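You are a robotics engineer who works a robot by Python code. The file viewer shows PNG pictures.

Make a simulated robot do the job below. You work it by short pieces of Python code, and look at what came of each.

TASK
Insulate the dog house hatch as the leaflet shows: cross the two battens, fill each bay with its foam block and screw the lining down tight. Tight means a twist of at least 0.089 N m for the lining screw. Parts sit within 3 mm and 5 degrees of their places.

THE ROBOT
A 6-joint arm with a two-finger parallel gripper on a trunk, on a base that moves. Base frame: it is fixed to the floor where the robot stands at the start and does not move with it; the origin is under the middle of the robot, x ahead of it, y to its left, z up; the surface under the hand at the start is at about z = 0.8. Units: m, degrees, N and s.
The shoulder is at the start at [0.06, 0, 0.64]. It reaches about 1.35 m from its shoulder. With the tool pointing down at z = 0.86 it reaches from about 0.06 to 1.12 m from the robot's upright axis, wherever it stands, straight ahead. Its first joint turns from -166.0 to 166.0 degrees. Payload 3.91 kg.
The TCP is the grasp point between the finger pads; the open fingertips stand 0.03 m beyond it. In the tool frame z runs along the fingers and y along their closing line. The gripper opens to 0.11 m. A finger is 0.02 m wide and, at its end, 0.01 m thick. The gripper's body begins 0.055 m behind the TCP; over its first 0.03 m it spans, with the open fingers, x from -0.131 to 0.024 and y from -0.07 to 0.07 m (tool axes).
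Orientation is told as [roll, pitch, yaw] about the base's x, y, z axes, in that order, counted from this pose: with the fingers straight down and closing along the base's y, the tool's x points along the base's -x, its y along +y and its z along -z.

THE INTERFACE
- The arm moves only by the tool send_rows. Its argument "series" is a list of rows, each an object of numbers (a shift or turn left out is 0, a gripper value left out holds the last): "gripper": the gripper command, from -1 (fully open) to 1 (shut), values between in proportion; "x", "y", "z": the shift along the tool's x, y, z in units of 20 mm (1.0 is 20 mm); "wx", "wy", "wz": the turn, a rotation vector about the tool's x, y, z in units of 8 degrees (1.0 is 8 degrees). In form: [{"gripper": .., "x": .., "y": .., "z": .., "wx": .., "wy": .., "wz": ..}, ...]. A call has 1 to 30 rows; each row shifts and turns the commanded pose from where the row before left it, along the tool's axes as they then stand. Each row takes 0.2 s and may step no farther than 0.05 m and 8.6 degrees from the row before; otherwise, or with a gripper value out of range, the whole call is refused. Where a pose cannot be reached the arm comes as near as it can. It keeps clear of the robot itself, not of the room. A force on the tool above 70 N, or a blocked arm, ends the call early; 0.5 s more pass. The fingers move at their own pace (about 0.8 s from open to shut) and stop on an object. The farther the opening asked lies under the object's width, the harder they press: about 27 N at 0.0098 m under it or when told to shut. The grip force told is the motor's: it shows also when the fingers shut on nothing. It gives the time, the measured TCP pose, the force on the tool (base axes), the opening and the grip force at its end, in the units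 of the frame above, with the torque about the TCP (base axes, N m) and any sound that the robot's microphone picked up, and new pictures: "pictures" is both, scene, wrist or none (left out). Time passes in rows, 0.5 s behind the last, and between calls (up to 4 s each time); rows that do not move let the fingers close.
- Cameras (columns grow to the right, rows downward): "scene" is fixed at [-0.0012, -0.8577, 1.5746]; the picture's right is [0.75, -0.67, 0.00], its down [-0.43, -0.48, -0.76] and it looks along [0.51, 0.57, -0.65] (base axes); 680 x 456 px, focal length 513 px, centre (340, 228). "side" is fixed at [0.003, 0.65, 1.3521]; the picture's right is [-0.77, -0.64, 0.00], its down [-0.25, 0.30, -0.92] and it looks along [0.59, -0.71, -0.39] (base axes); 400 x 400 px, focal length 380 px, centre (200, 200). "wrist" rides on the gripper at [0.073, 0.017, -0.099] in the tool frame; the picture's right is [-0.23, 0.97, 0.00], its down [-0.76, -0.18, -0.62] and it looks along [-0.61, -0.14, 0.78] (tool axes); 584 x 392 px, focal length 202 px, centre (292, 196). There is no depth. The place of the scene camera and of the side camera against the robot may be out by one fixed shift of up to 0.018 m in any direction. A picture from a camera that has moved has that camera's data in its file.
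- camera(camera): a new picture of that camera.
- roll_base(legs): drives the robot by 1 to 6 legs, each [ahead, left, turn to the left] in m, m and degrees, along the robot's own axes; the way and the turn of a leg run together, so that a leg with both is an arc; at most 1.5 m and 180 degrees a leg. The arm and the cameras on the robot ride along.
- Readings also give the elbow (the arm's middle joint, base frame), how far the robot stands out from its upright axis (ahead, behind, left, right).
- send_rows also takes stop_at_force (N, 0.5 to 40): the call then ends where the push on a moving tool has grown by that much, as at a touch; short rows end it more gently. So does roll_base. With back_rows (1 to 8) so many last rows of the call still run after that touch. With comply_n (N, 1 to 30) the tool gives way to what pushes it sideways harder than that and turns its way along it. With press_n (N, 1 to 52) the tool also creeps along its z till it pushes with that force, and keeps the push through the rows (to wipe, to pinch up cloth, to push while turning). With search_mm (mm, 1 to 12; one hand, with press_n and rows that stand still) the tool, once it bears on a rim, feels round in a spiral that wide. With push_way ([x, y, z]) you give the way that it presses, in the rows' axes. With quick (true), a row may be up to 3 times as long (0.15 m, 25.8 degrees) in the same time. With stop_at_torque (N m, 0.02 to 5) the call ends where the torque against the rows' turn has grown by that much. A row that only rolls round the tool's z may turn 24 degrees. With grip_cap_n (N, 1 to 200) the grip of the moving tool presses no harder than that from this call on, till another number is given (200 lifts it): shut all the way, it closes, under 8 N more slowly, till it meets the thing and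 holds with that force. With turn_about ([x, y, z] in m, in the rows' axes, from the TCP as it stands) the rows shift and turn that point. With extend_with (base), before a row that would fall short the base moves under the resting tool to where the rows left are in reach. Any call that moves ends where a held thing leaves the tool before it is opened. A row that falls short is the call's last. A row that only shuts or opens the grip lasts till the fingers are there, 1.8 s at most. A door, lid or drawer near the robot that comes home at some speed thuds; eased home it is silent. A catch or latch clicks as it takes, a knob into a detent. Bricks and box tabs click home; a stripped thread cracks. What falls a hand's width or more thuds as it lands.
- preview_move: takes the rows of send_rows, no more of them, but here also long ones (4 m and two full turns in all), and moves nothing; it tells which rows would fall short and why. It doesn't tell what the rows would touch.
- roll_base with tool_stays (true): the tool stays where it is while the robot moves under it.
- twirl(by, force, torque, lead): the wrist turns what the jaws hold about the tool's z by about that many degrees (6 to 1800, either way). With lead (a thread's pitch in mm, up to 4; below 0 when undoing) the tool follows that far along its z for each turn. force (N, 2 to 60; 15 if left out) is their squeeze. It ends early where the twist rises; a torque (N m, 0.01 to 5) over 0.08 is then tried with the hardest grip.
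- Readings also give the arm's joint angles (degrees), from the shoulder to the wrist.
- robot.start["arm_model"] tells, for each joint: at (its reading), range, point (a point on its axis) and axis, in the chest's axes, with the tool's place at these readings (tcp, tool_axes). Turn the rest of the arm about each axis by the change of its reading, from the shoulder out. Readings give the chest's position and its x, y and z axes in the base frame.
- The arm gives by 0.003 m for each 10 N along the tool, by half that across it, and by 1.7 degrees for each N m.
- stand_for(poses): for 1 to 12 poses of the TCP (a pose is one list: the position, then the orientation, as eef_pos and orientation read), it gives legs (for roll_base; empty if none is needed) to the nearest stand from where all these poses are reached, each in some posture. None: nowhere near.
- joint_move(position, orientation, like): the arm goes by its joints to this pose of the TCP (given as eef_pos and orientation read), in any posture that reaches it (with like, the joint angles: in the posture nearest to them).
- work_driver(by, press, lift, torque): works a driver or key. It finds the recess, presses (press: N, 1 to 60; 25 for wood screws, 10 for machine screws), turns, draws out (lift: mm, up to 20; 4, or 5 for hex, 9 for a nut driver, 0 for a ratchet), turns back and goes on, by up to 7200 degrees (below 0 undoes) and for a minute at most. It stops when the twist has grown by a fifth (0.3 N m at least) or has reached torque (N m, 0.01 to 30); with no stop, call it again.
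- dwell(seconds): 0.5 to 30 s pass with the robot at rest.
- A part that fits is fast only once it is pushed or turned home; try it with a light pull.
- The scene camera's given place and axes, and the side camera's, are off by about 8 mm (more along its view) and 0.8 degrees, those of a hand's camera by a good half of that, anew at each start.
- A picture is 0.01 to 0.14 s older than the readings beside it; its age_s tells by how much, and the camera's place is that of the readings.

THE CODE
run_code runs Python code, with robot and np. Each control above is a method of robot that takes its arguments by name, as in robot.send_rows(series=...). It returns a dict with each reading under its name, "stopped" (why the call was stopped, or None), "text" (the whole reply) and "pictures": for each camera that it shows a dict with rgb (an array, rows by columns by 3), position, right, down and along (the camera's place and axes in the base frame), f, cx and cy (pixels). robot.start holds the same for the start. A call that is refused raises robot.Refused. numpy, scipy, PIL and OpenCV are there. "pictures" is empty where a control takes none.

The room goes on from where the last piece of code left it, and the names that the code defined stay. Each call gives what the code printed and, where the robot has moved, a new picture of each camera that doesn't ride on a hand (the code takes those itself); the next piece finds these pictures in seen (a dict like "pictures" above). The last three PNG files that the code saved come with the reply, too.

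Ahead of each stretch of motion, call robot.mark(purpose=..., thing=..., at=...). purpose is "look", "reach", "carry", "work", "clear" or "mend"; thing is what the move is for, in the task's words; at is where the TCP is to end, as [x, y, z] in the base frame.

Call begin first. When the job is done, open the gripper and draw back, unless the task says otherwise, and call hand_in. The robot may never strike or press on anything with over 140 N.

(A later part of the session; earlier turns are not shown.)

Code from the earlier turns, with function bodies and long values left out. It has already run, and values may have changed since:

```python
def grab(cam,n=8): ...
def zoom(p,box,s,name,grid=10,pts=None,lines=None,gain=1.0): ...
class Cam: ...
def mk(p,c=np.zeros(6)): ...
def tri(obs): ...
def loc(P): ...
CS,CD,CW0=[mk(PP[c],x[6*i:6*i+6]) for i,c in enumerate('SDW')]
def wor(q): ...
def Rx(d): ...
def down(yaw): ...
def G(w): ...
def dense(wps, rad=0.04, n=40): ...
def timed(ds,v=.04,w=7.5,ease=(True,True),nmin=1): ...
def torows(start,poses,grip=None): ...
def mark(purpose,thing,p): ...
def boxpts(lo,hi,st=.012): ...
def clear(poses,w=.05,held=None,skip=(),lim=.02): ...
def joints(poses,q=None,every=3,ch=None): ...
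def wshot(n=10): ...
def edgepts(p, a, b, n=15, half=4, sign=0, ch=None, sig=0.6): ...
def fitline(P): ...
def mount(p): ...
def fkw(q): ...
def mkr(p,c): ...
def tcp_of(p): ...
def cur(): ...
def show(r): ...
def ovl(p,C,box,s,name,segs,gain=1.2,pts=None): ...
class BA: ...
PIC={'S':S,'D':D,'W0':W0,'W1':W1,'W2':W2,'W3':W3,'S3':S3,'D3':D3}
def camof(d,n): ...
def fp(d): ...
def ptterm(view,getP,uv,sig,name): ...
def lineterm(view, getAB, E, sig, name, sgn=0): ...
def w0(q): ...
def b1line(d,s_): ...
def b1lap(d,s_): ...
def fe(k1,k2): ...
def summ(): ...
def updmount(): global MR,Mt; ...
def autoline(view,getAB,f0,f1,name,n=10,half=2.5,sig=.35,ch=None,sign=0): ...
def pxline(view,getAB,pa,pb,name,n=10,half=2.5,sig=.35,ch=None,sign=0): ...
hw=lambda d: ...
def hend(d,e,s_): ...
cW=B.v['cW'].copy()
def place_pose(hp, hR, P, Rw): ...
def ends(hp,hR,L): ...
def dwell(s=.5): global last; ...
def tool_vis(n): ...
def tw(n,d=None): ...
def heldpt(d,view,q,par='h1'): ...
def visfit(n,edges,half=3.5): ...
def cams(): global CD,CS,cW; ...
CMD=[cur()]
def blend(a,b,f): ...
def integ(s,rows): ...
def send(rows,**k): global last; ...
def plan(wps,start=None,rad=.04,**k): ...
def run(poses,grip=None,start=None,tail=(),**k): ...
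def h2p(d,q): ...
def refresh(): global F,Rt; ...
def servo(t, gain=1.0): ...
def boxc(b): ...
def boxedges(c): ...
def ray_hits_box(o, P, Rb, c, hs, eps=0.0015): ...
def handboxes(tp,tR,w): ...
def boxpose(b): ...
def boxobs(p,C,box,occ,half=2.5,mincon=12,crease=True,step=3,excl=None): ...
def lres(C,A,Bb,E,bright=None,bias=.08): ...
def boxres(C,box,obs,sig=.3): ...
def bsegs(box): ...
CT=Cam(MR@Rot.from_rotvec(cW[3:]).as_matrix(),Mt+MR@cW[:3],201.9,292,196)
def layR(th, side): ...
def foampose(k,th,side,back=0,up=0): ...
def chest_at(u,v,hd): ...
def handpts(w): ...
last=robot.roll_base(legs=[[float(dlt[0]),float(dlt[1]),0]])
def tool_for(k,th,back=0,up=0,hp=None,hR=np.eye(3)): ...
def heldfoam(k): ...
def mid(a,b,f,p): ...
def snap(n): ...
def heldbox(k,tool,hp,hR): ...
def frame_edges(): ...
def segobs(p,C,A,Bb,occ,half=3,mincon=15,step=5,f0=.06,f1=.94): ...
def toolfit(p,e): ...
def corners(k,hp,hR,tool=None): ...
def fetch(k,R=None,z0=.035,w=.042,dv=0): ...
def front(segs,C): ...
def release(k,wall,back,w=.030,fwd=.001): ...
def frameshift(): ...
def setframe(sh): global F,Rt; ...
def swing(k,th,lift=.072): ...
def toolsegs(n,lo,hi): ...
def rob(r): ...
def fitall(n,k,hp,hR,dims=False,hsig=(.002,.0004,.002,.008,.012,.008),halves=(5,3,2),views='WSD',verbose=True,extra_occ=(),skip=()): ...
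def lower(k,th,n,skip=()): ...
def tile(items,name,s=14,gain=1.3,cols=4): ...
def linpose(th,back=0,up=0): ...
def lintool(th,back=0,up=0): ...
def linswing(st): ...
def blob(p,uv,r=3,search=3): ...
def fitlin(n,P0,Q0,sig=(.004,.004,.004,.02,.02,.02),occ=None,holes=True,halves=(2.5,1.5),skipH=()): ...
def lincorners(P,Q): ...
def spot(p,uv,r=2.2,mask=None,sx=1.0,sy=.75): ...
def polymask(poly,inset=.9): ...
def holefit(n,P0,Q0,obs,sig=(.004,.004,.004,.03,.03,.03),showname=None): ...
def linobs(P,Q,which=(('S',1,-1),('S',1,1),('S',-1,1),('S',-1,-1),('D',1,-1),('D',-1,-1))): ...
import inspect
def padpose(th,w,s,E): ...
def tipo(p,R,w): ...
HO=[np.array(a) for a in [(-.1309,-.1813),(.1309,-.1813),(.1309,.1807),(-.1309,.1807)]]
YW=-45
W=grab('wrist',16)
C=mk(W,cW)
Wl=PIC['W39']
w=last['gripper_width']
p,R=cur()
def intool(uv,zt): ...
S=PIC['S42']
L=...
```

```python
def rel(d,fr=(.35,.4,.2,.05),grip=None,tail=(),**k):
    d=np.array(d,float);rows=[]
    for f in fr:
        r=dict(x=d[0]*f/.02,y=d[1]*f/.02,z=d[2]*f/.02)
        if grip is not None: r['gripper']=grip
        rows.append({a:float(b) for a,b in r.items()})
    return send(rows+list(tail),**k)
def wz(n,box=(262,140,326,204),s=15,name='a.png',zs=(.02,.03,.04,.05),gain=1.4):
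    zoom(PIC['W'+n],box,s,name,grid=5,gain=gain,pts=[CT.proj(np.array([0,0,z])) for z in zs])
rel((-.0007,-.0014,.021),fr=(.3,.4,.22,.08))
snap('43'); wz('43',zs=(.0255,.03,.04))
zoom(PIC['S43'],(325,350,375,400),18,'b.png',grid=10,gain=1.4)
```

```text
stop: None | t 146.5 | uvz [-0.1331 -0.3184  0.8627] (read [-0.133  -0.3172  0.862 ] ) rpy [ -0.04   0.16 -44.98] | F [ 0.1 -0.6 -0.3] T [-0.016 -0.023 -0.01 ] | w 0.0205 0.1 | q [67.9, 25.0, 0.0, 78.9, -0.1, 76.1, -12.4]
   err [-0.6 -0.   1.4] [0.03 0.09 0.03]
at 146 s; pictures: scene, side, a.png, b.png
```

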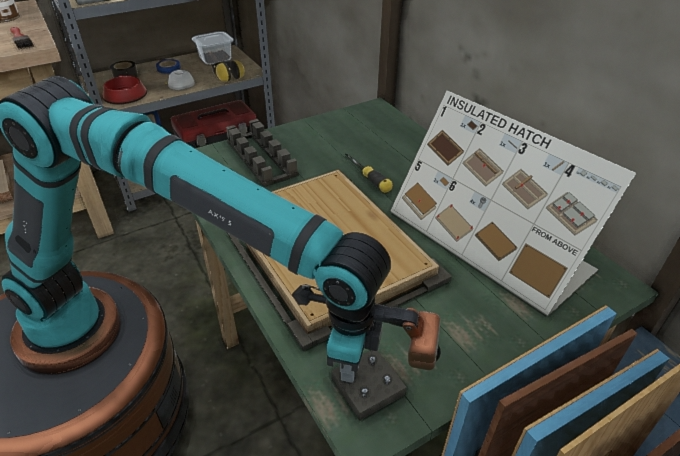

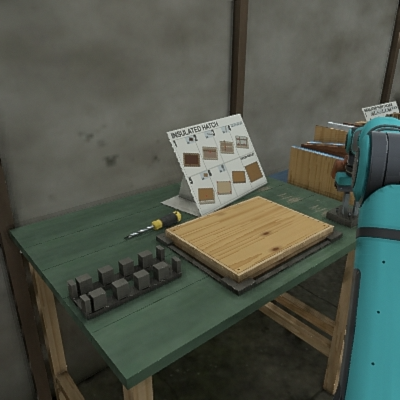

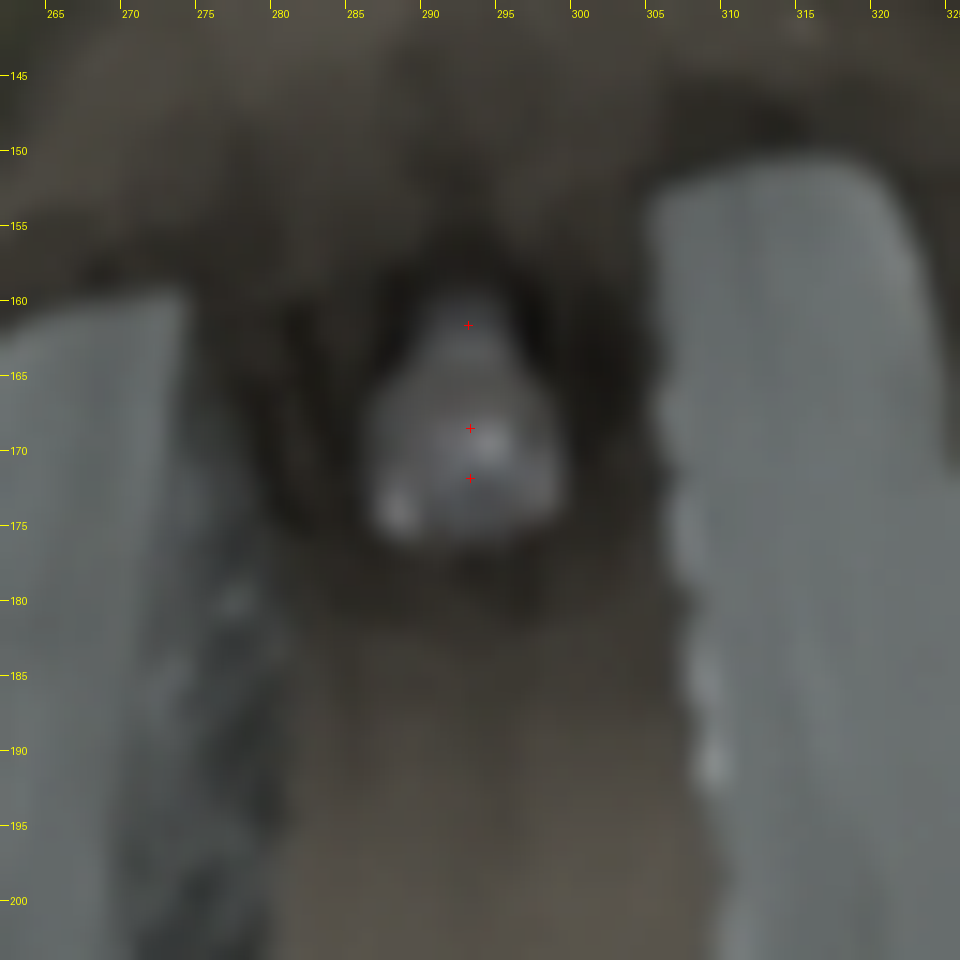

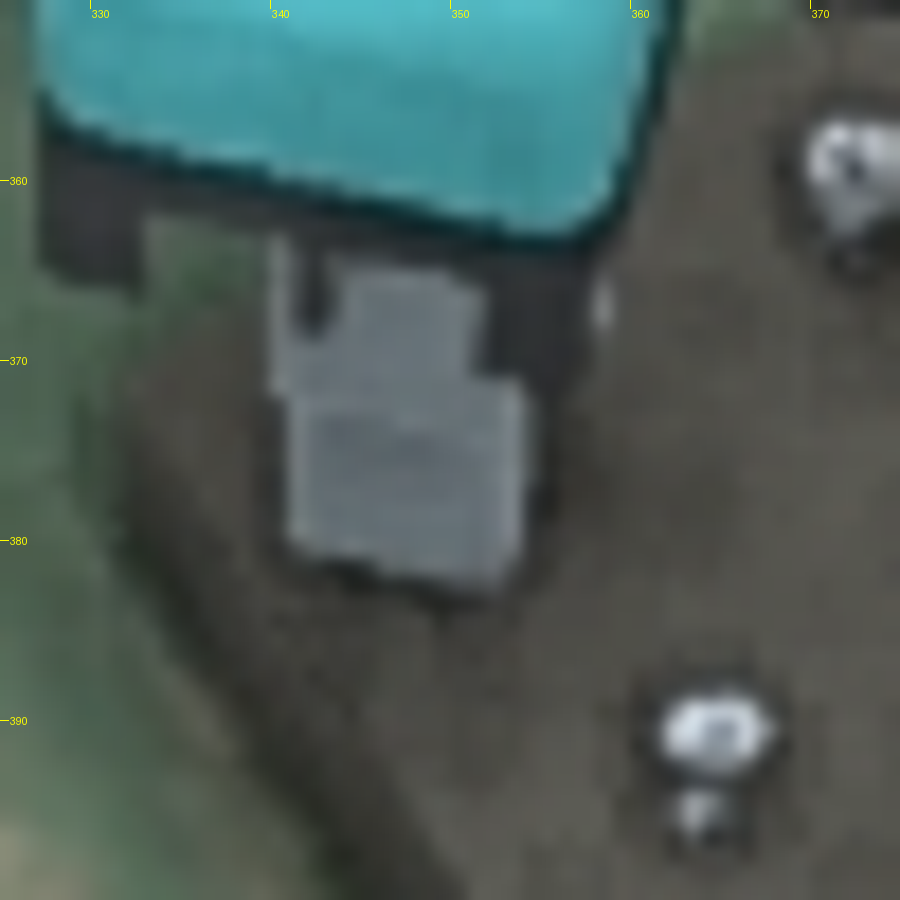

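```python
send([{'gripper':1.0},{},{}])
snap('44'); wz('44',zs=(.0255,.03,.04))
```

```text
stop: None | t 147.4 | uvz [-0.1328 -0.3186  0.8629] (read [-0.1328 -0.3174  0.8623] ) rpy [ -0.06   0.25 -44.98] | F [-0.  -0.3  0. ] T [0.03  0.005 0.01 ] | w 0.008 27.4 | q [67.9, 25.0, 0.0, 78.8, -0.1, 76.3, -12.4]
   > mean force: [0.17, 0.13, 0.02]
   err [-0.2 -0.2  1.1] [0.07 0.13 0.02]
at 147 s; pictures: scene, side, a.png
```

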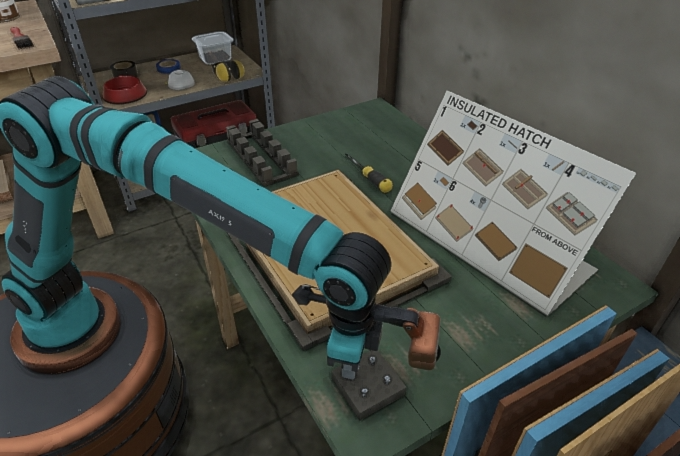

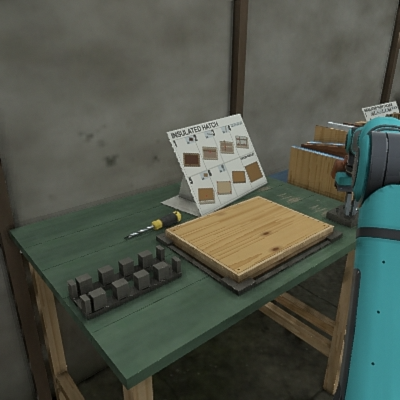

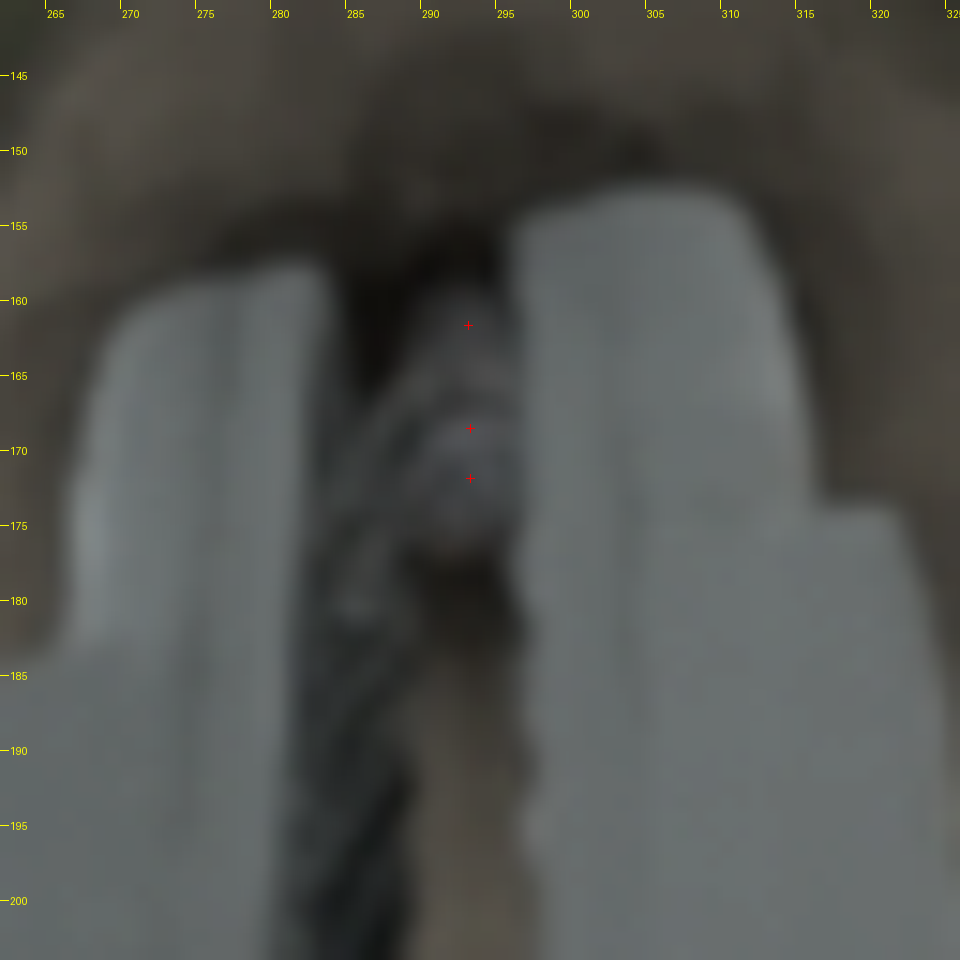

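```python
a=CMD[0]; R=a[1]
tgt=(np.r_[HO[0],.897],down(YW))
ps=plan([(a[0]+[0,0,.045],R),(np.r_[HO[0],.908],down(YW)),tgt],rad=.018,v=.028)
for p,_ in ps: print(p.round(4))
mark('carry','lining screw',np.r_[HO[0],.87])
run(ps)
snap('45'); wz('45',box=(252,110,336,194),s=11,zs=(.0255,.03,.04,.05,.06))
zoom(PIC['S45'],(285,275,340,330),17,'b.png',grid=10,gain=1.2)
zoom(PIC['D45'],(295,180,350,235),17,'c.png',grid=10,gain=1.2)
```

```text
[-0.1327 -0.3184  0.8711]
[-0.1327 -0.3184  0.8893]
[-0.1325 -0.3035  0.907 ]
[-0.1322 -0.2775  0.9073]
[-0.1318 -0.2516  0.9075]
[-0.1315 -0.2256  0.9077]
[-0.1311 -0.1997  0.9079]
[-0.1309 -0.1821  0.9059]
[-0.1309 -0.1813  0.897 ]
stop: None | t 149.8 | uvz [-0.1309 -0.1824  0.8961] (read [-0.1306 -0.1815  0.8964] ) rpy [ -0.    -0.01 -45.11] | F [-0.  -0.5 -0.6] T [ 0.03   0.005 -0.01 ] | w 0.008 27.2 | q [62.0, 13.6, 0.0, 91.7, 0.0, 74.6, -6.5]
   err [ 0.  -1.1 -0.9] [-0.01 -0.01 -0.11]
at 150 s; pictures: scene, side, a.png, b.png, c.png
```

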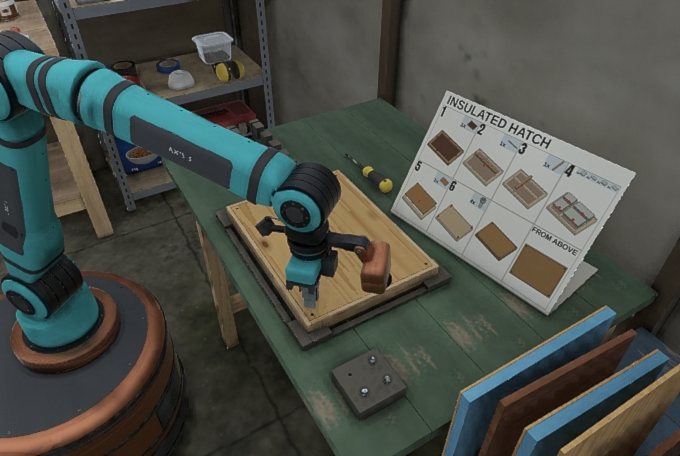

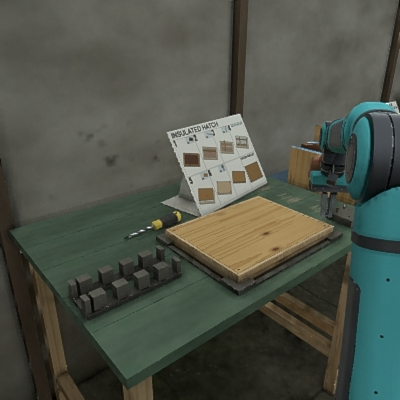

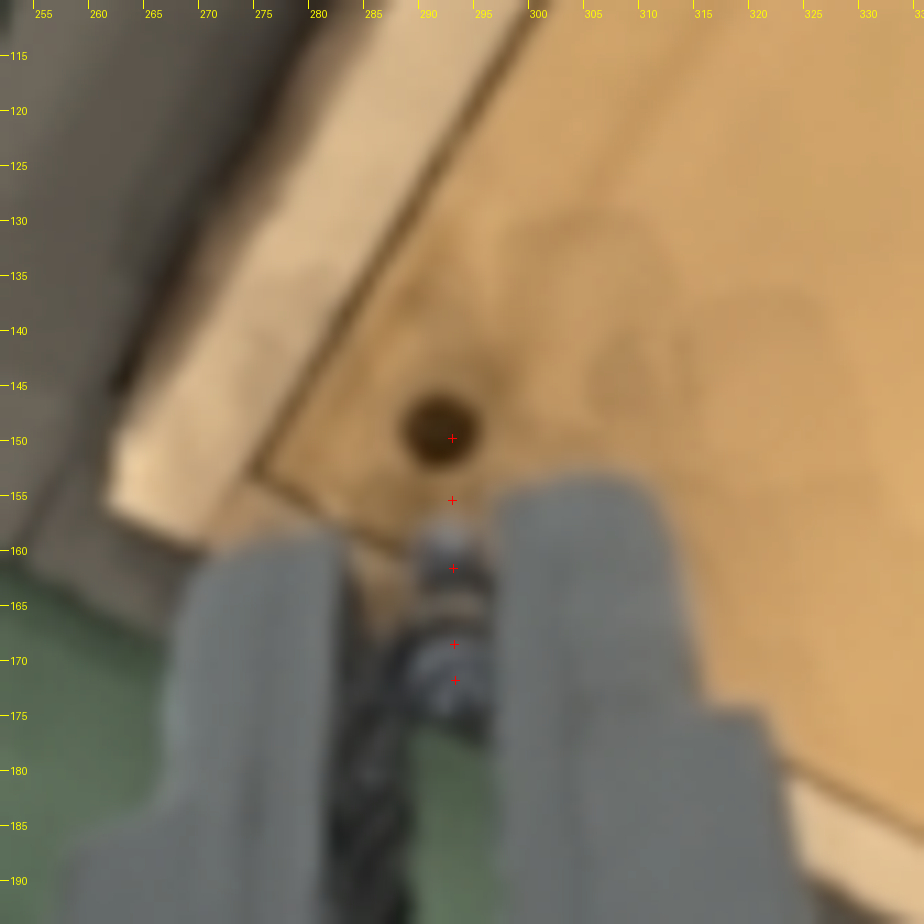

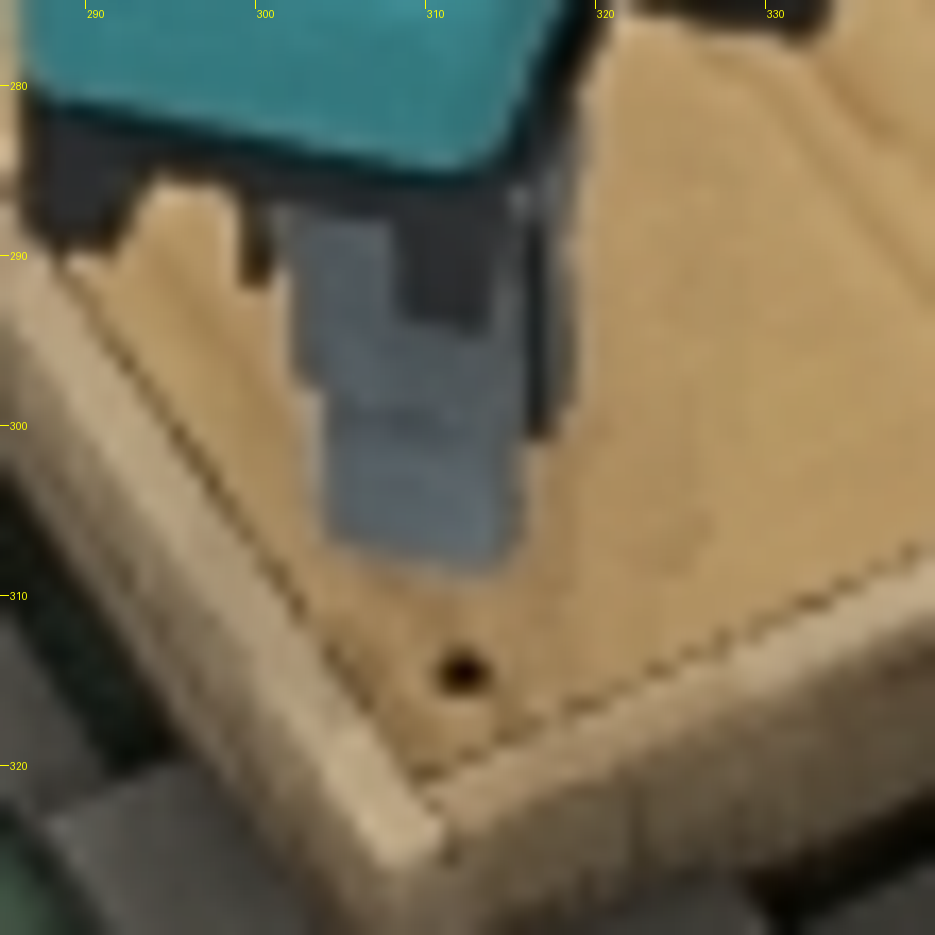

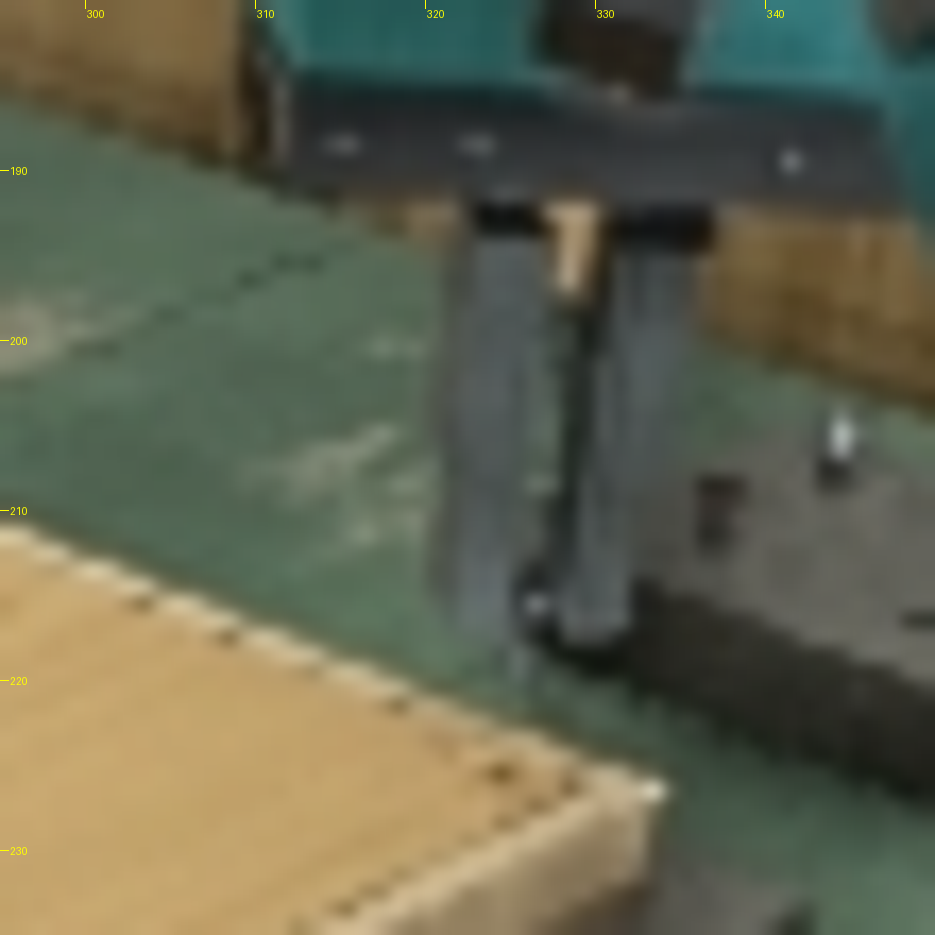

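```python
def darkblob(p,uv,r=5.5,ch=0):
    g=p['rgb'].astype(float)[...,ch];c=np.array(uv,float)
    for it in range(4):
        n=int(r)+2;x0,y0=int(c[0]),int(c[1]);yy,xx=np.mgrid[y0-n:y0+n+1,x0-n:x0+n+1];X=xx+.5;Y=yy+.5;sub=g[y0-n:y0+n+1,x0-n:x0+n+1]
        d=np.hypot(X-c[0],Y-c[1]);bg=np.median(sub[(d>r-1)&(d<r+.5)]);lo=sub[d<2].min()
        wt=np.clip(((bg-sub)/(bg-lo)-.25)/.5,0,1)*(d<r);c=np.array([(wt*X).sum(),(wt*Y).sum()])/wt.sum()
    return c,2*np.sqrt(wt.sum()/np.pi)
h,dia=darkblob(PIC['W45'],(292.1,149.2)); print(h,dia)
for z in (.061,.062,.063): print(z,intool(h,z).round(4))
print('tip',[intool((292.9,159.7),z).round(4) for z in (.042,.043,.044)])
# tool place by the scene camera: finger edges
def fingoff(S,p,R,w,show=None):
    # lateral offset (tool x) of the near fingertip from the model, in the scene picture
    g=S['rgb'].astype(float);g=g[...,0]-g[...,2]
    out=[]
    for z in (.012,.016,.02,.024):
        o=[]
        for sx,yy in ((1,-(w/2+.0105)),(-1,-(w/2+.002))):
            xs=np.linspace(-.005,.005,41)
            uv=np.array([CS.proj(wor(p+R@[sx*.01+x,yy,z])) for x in xs])
            from scipy.ndimage import map_coordinates
            v=map_coordinates(g,[uv[:,1]-.5,uv[:,0]-.5],order=1);t=(v[:4].mean()+v[-4:].mean())/2
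            i=np.where(np.diff(np.sign(v-t)))[0]
            o.append(xs[i[0]]+(t-v[i[0]])/(v[i[0]+1]-v[i[0]])*(xs[1]-xs[0]) if len(i) else np.nan)
        out.append(o)
    return np.array(out)
p,R=cur(); print((fingoff(PIC['S45'],p,R,.0083)*1000).round(2))
hh=loc(CS.onz((312.17,314.62),.834)); print('hole in tool by pose',(R.T@(hh-p)).round(4))
```

```text
[292.1539 149.3522] 6.5983118202246445
0.061 [ 0.0001 -0.0008  0.061 ]
0.062 [-0.0003 -0.0009  0.062 ]
0.063 [-0.0008 -0.001   0.063 ]
tip [array([ 0.0006, -0.0001,  0.042 ]), array([ 0.0001, -0.0002,  0.043 ]), array([-0.0004, -0.0004,  0.044 ])]
[[ 0.62 -0.94]
 [ 0.55  0.34]
 [ 0.39  0.73]
 [ 0.29  0.86]]
hole in tool by pose [0.001  0.0011 0.0621]
at 150 s; pictures: none, as the robot has not moved
```

```python
rel((-.0001,-.0007,.0165),fr=(.35,.4,.19,.06))
snap('46'); wz('46',box=(272,140,314,182),s=22,zs=(.0255,.03,.043,.0455))
zoom(PIC['D46'],(305,200,345,240),24,'c.png',grid=10,gain=1.2)
```

```text
stop: None | t 150.9 | uvz [-0.1309 -0.1804  0.881 ] (read [-0.1299 -0.1803  0.882 ] ) rpy [  0.16  -0.05 -45.02] | F [-0.1 -0.7 -0.5] T [ 0.004  0.031 -0.02 ] | w 0.008 26.9 | q [62.0, 13.8, 0.0, 93.1, 0.0, 72.8, -6.6]
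   err [0.5 1.8 0.7] [ 0.09 -0.15  0.02]
at 151 s; pictures: scene, side, a.png, c.png
```

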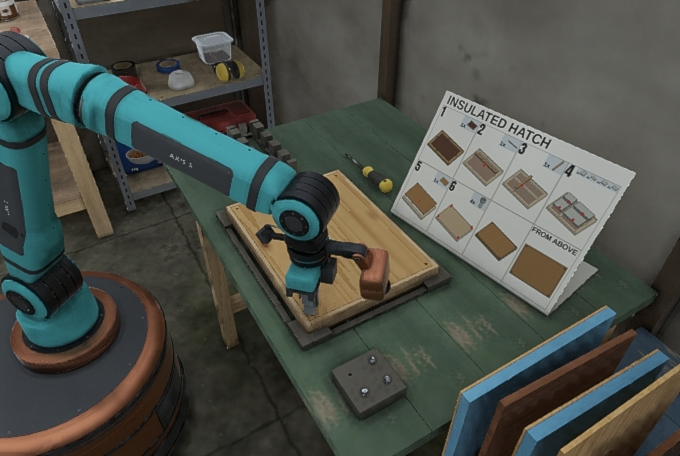

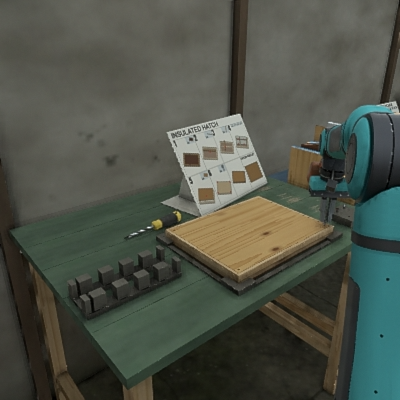

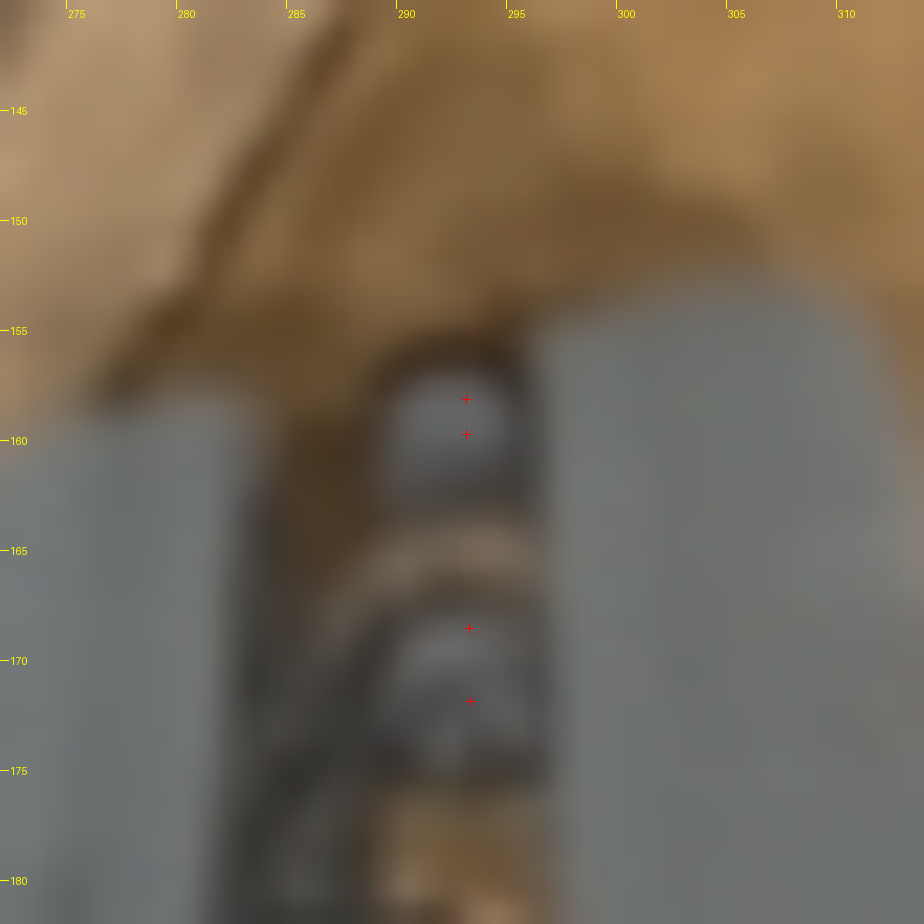

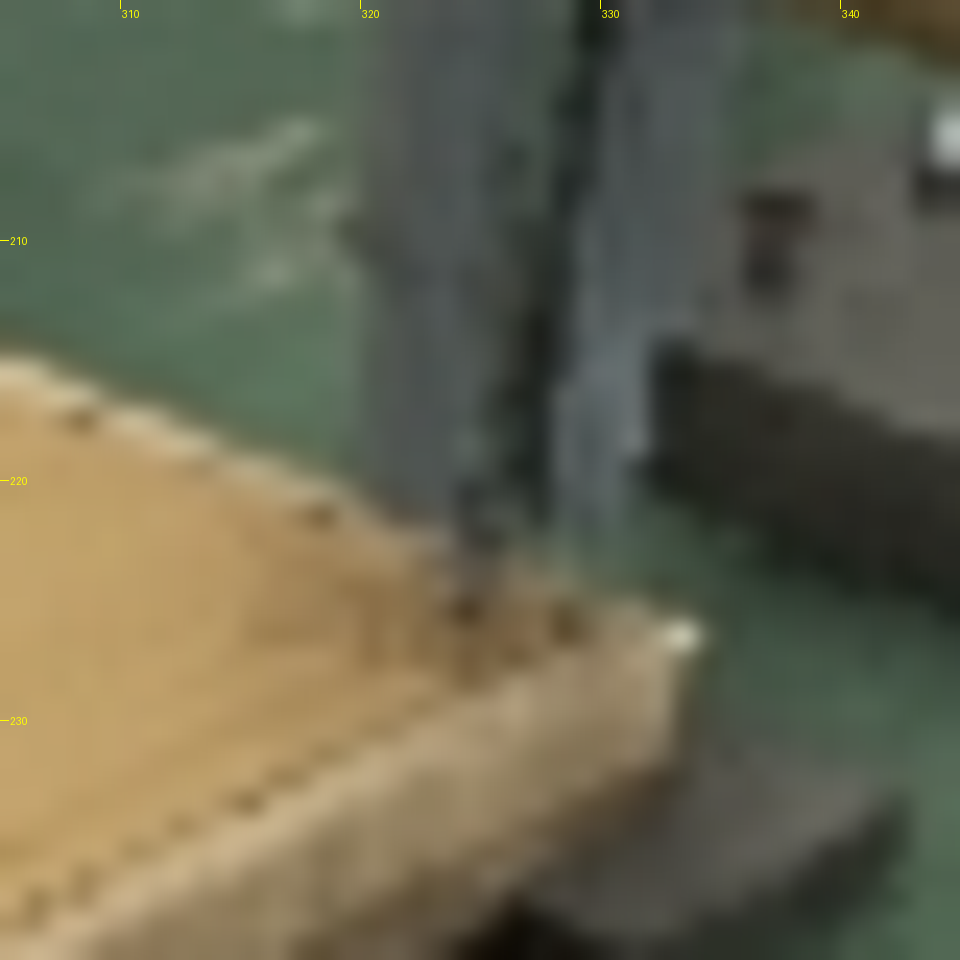

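```python
z0=cur()[0][2]
send([{'z':.06}]*10,stop_at_force=3)
print(z0-cur()[0][2])
snap('47'); wz('47',box=(272,140,314,182),s=22,zs=(.0255,.03,.043,.0455))
zoom(PIC['D47'],(305,200,345,240),24,'c.png',grid=10,gain=1.2)
```

```text
stop: stopped in row 9: the force on the tool changed by as much as was asked; the commanded pose now lies on the row's line, as far along as the tool got | t 153.1 | uvz [-0.131  -0.1816  0.8701] (read [-0.1288 -0.1806  0.872 ] ) rpy [  0.2   -0.05 -45.07] | F [-0.8  0.9 -0.7] T [0.018 0.013 0.02 ] | w 0.008 26.7 | q [62.0, 14.1, 0.0, 93.8, 0.1, 72.0, -6.6]
   > stopped in row 9: the force on the tool changed by as much as was asked; the commanded pose now lies on the row's line, as far along as the tool got
0.010910074341222709
at 153 s; pictures: scene, side, a.png, c.png
```

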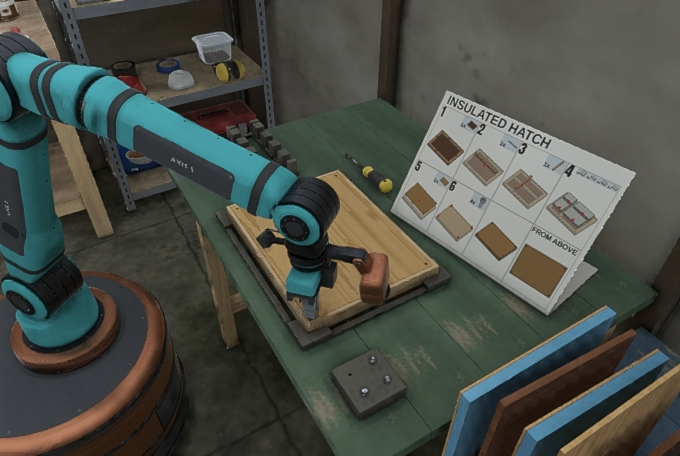

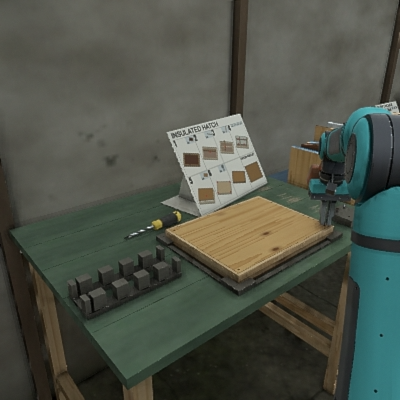

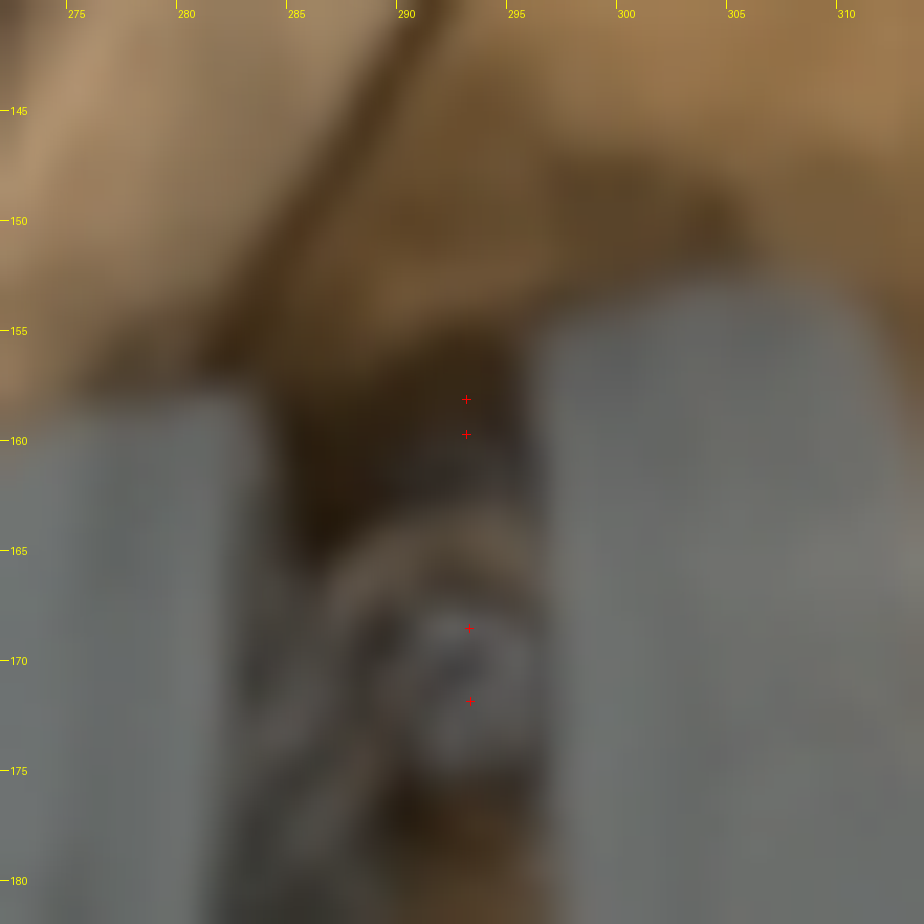

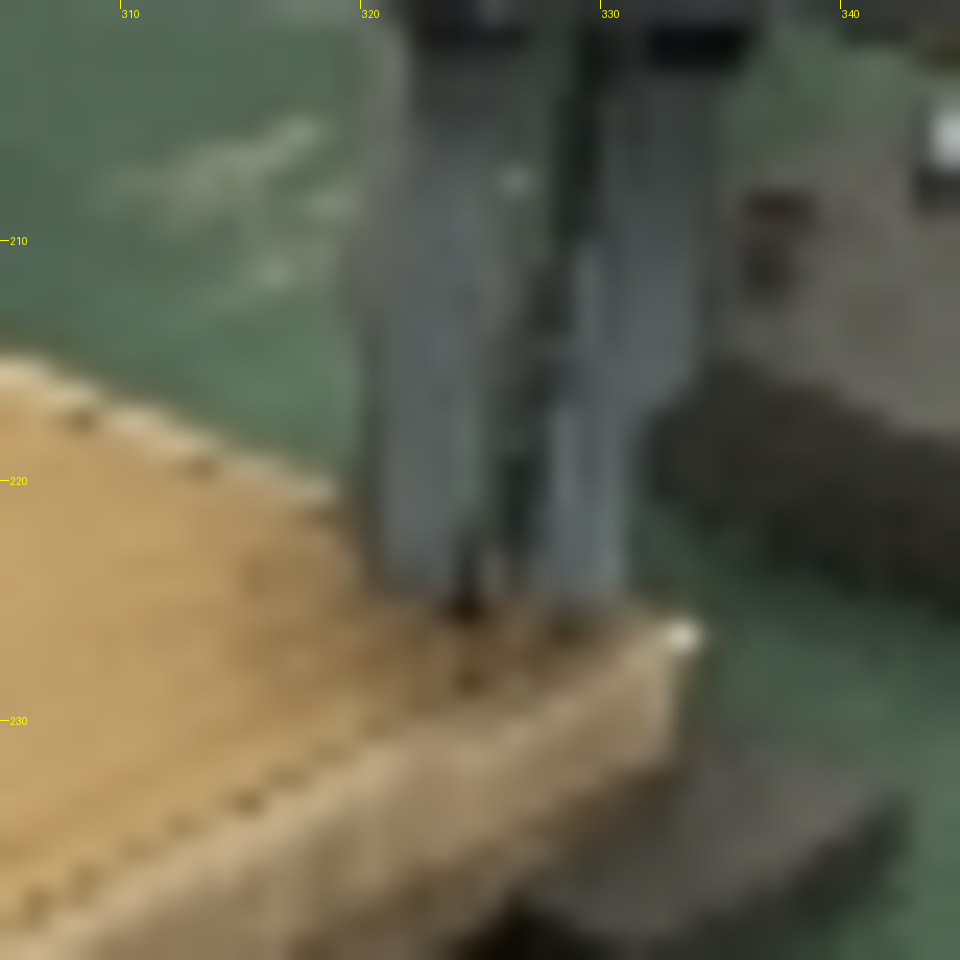

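```python
def tw(**k):
    global last
    r=robot.twirl(**k); last=r; show(r); CMD[0]=cur(); return r
mark('work','lining screw',np.r_[HO[0],.865])
r=tw(by=720,force=15,lead=.8)
print({k:v for k,v in r.items() if k not in('text','pictures')})
snap('48'); wz('48',box=(262,130,326,194),s=15,zs=(.0255,.03,.035))
zoom(PIC['S48'],(270,270,350,340),12,'b.png',grid=10,gain=1.2)
```

```text
stop: None | t 196.2 | uvz [-0.1318 -0.182   0.8703] (read [-0.1308 -0.1805  0.8713] ) rpy [  0.42   0.14 -45.93] | F [-0.3  0.2  0. ] T [-0.011 -0.053 -0.03 ] | w 0.0156 0.1 | q [62.2, 14.2, 0.0, 93.8, 0.4, 72.1, -6.0]
   > mean force: [0.47, -0.16, -0.31]
   > fingers rolled: 720.0
   > strokes: 6
{'stopped': None, 'time': 196.2, 'eef_pos': [0.3546, -0.375, 0.8713], 'orientation': [0.3, 0.3, -56.4], 'ft_force': [-0.3, 0.3, 0.0], 'mean force': [0.47, -0.16, -0.31], 'wrist_torque': [-0.02, -0.05, -0.03], 'gripper_width': 0.0156, 'finger_force': 0.1, 'joint angles': [62.2, 14.2, 0.0, 93.8, 0.4, 72.1, -6.0], 'elbow': [0.1015, 0.1005, 1.2017], 'robot x, y, heading': [-0.0446, 0.2671, -0.1], 'stands out': [0.513, 0.305, 0.305, 0.767], 'chest position': [0.0141, 0.2662, 0.6398], 'chest axes': [[1.0, -0.0012, -0.0025], [0.0012, 1.0, 0.0029], [0.0025, -0.0029, 1.0]], 'fingers rolled': 720.0, 'strokes': 6}
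at 196 s; pictures: scene, side, a.png, b.png
```

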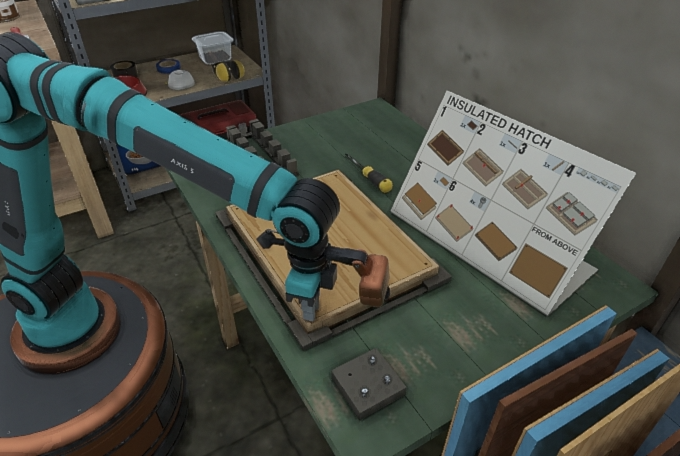

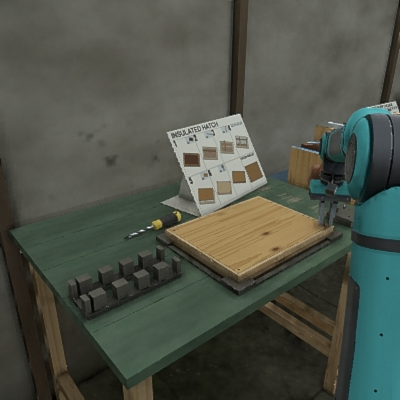

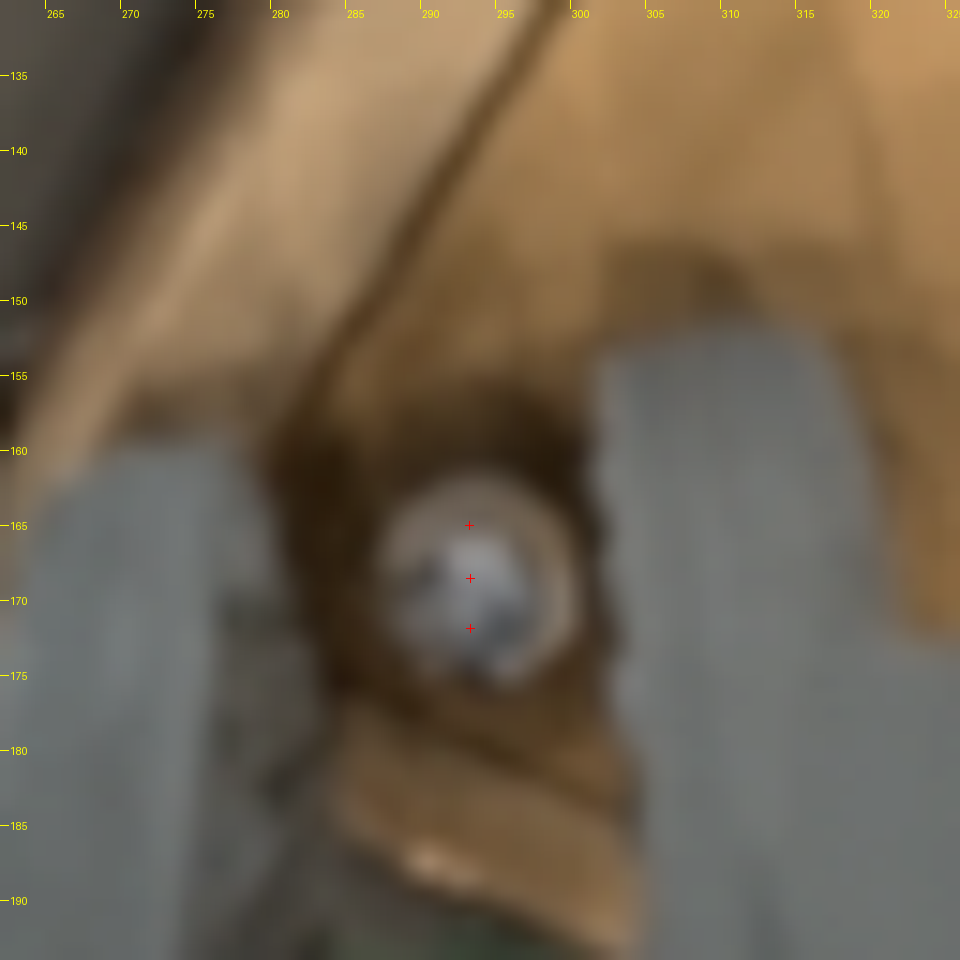

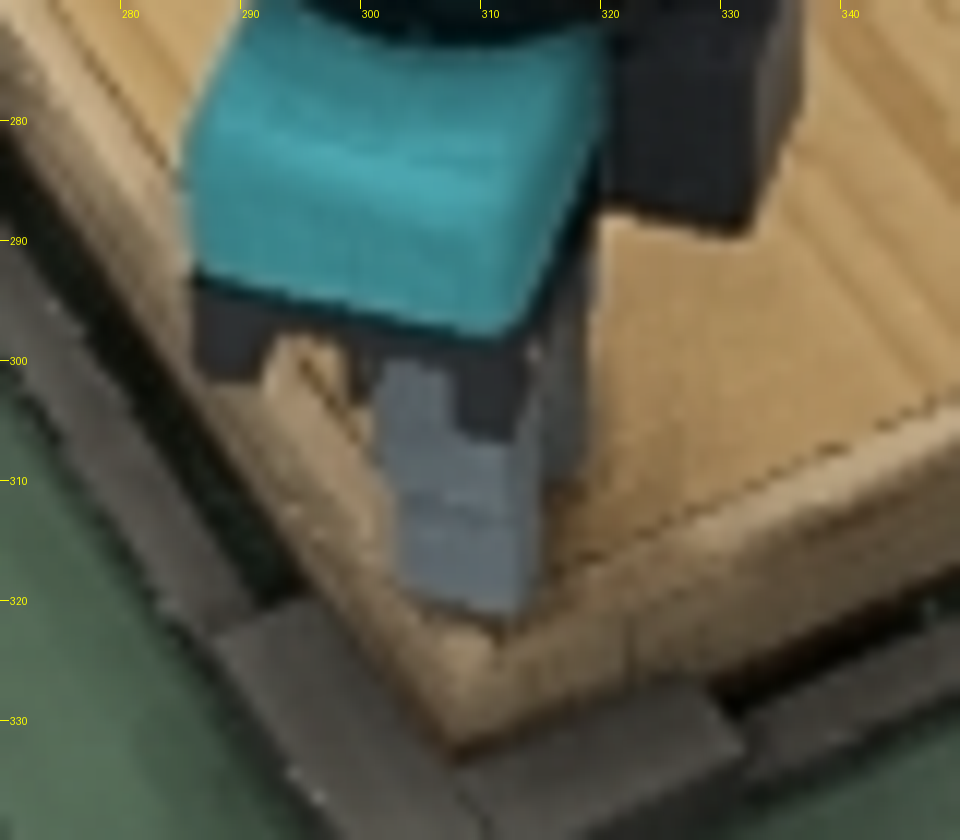

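```python
zoom(PIC['W48'],(0,0,584,392),1.8,'a.png',grid=50)
zoom(PIC['W47'],(0,0,584,392),1.8,'b.png',grid=50)
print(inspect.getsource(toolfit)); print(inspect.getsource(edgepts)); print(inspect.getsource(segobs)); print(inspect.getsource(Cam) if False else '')
```

```text
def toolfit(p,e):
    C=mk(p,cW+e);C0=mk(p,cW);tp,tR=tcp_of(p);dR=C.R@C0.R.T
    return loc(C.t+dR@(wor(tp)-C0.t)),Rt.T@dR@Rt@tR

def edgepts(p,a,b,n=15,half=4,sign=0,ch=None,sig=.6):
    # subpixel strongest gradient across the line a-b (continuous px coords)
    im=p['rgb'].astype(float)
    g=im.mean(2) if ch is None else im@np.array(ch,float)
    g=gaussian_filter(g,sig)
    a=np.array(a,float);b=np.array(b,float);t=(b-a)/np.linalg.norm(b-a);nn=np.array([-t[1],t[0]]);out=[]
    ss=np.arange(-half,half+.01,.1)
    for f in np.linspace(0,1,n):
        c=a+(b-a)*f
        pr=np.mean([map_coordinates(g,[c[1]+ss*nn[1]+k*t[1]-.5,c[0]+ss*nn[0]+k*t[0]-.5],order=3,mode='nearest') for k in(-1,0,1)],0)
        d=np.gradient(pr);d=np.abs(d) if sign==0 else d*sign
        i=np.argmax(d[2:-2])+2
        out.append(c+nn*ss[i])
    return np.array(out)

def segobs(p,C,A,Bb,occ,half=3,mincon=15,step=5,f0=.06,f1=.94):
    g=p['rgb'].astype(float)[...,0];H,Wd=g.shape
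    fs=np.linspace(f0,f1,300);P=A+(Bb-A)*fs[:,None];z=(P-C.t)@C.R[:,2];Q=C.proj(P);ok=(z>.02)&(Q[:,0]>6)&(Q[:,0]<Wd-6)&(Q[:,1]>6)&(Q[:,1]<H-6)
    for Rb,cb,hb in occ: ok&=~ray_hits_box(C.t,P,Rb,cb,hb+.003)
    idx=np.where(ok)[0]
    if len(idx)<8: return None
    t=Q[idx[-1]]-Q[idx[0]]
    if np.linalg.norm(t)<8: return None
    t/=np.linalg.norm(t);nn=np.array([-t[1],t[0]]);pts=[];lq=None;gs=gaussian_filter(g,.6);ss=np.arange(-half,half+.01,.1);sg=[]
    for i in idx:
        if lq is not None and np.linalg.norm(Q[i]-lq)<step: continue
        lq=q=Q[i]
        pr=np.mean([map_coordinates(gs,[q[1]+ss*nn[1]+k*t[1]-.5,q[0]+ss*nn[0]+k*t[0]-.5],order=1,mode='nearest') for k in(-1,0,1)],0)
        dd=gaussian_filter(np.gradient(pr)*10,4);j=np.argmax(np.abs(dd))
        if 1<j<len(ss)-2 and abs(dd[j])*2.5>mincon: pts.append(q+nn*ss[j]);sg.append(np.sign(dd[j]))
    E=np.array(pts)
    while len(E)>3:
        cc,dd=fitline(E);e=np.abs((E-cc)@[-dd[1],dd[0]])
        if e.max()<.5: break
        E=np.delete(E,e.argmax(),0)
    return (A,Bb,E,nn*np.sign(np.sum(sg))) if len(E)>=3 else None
at 196 s; pictures: a.png, b.png
```

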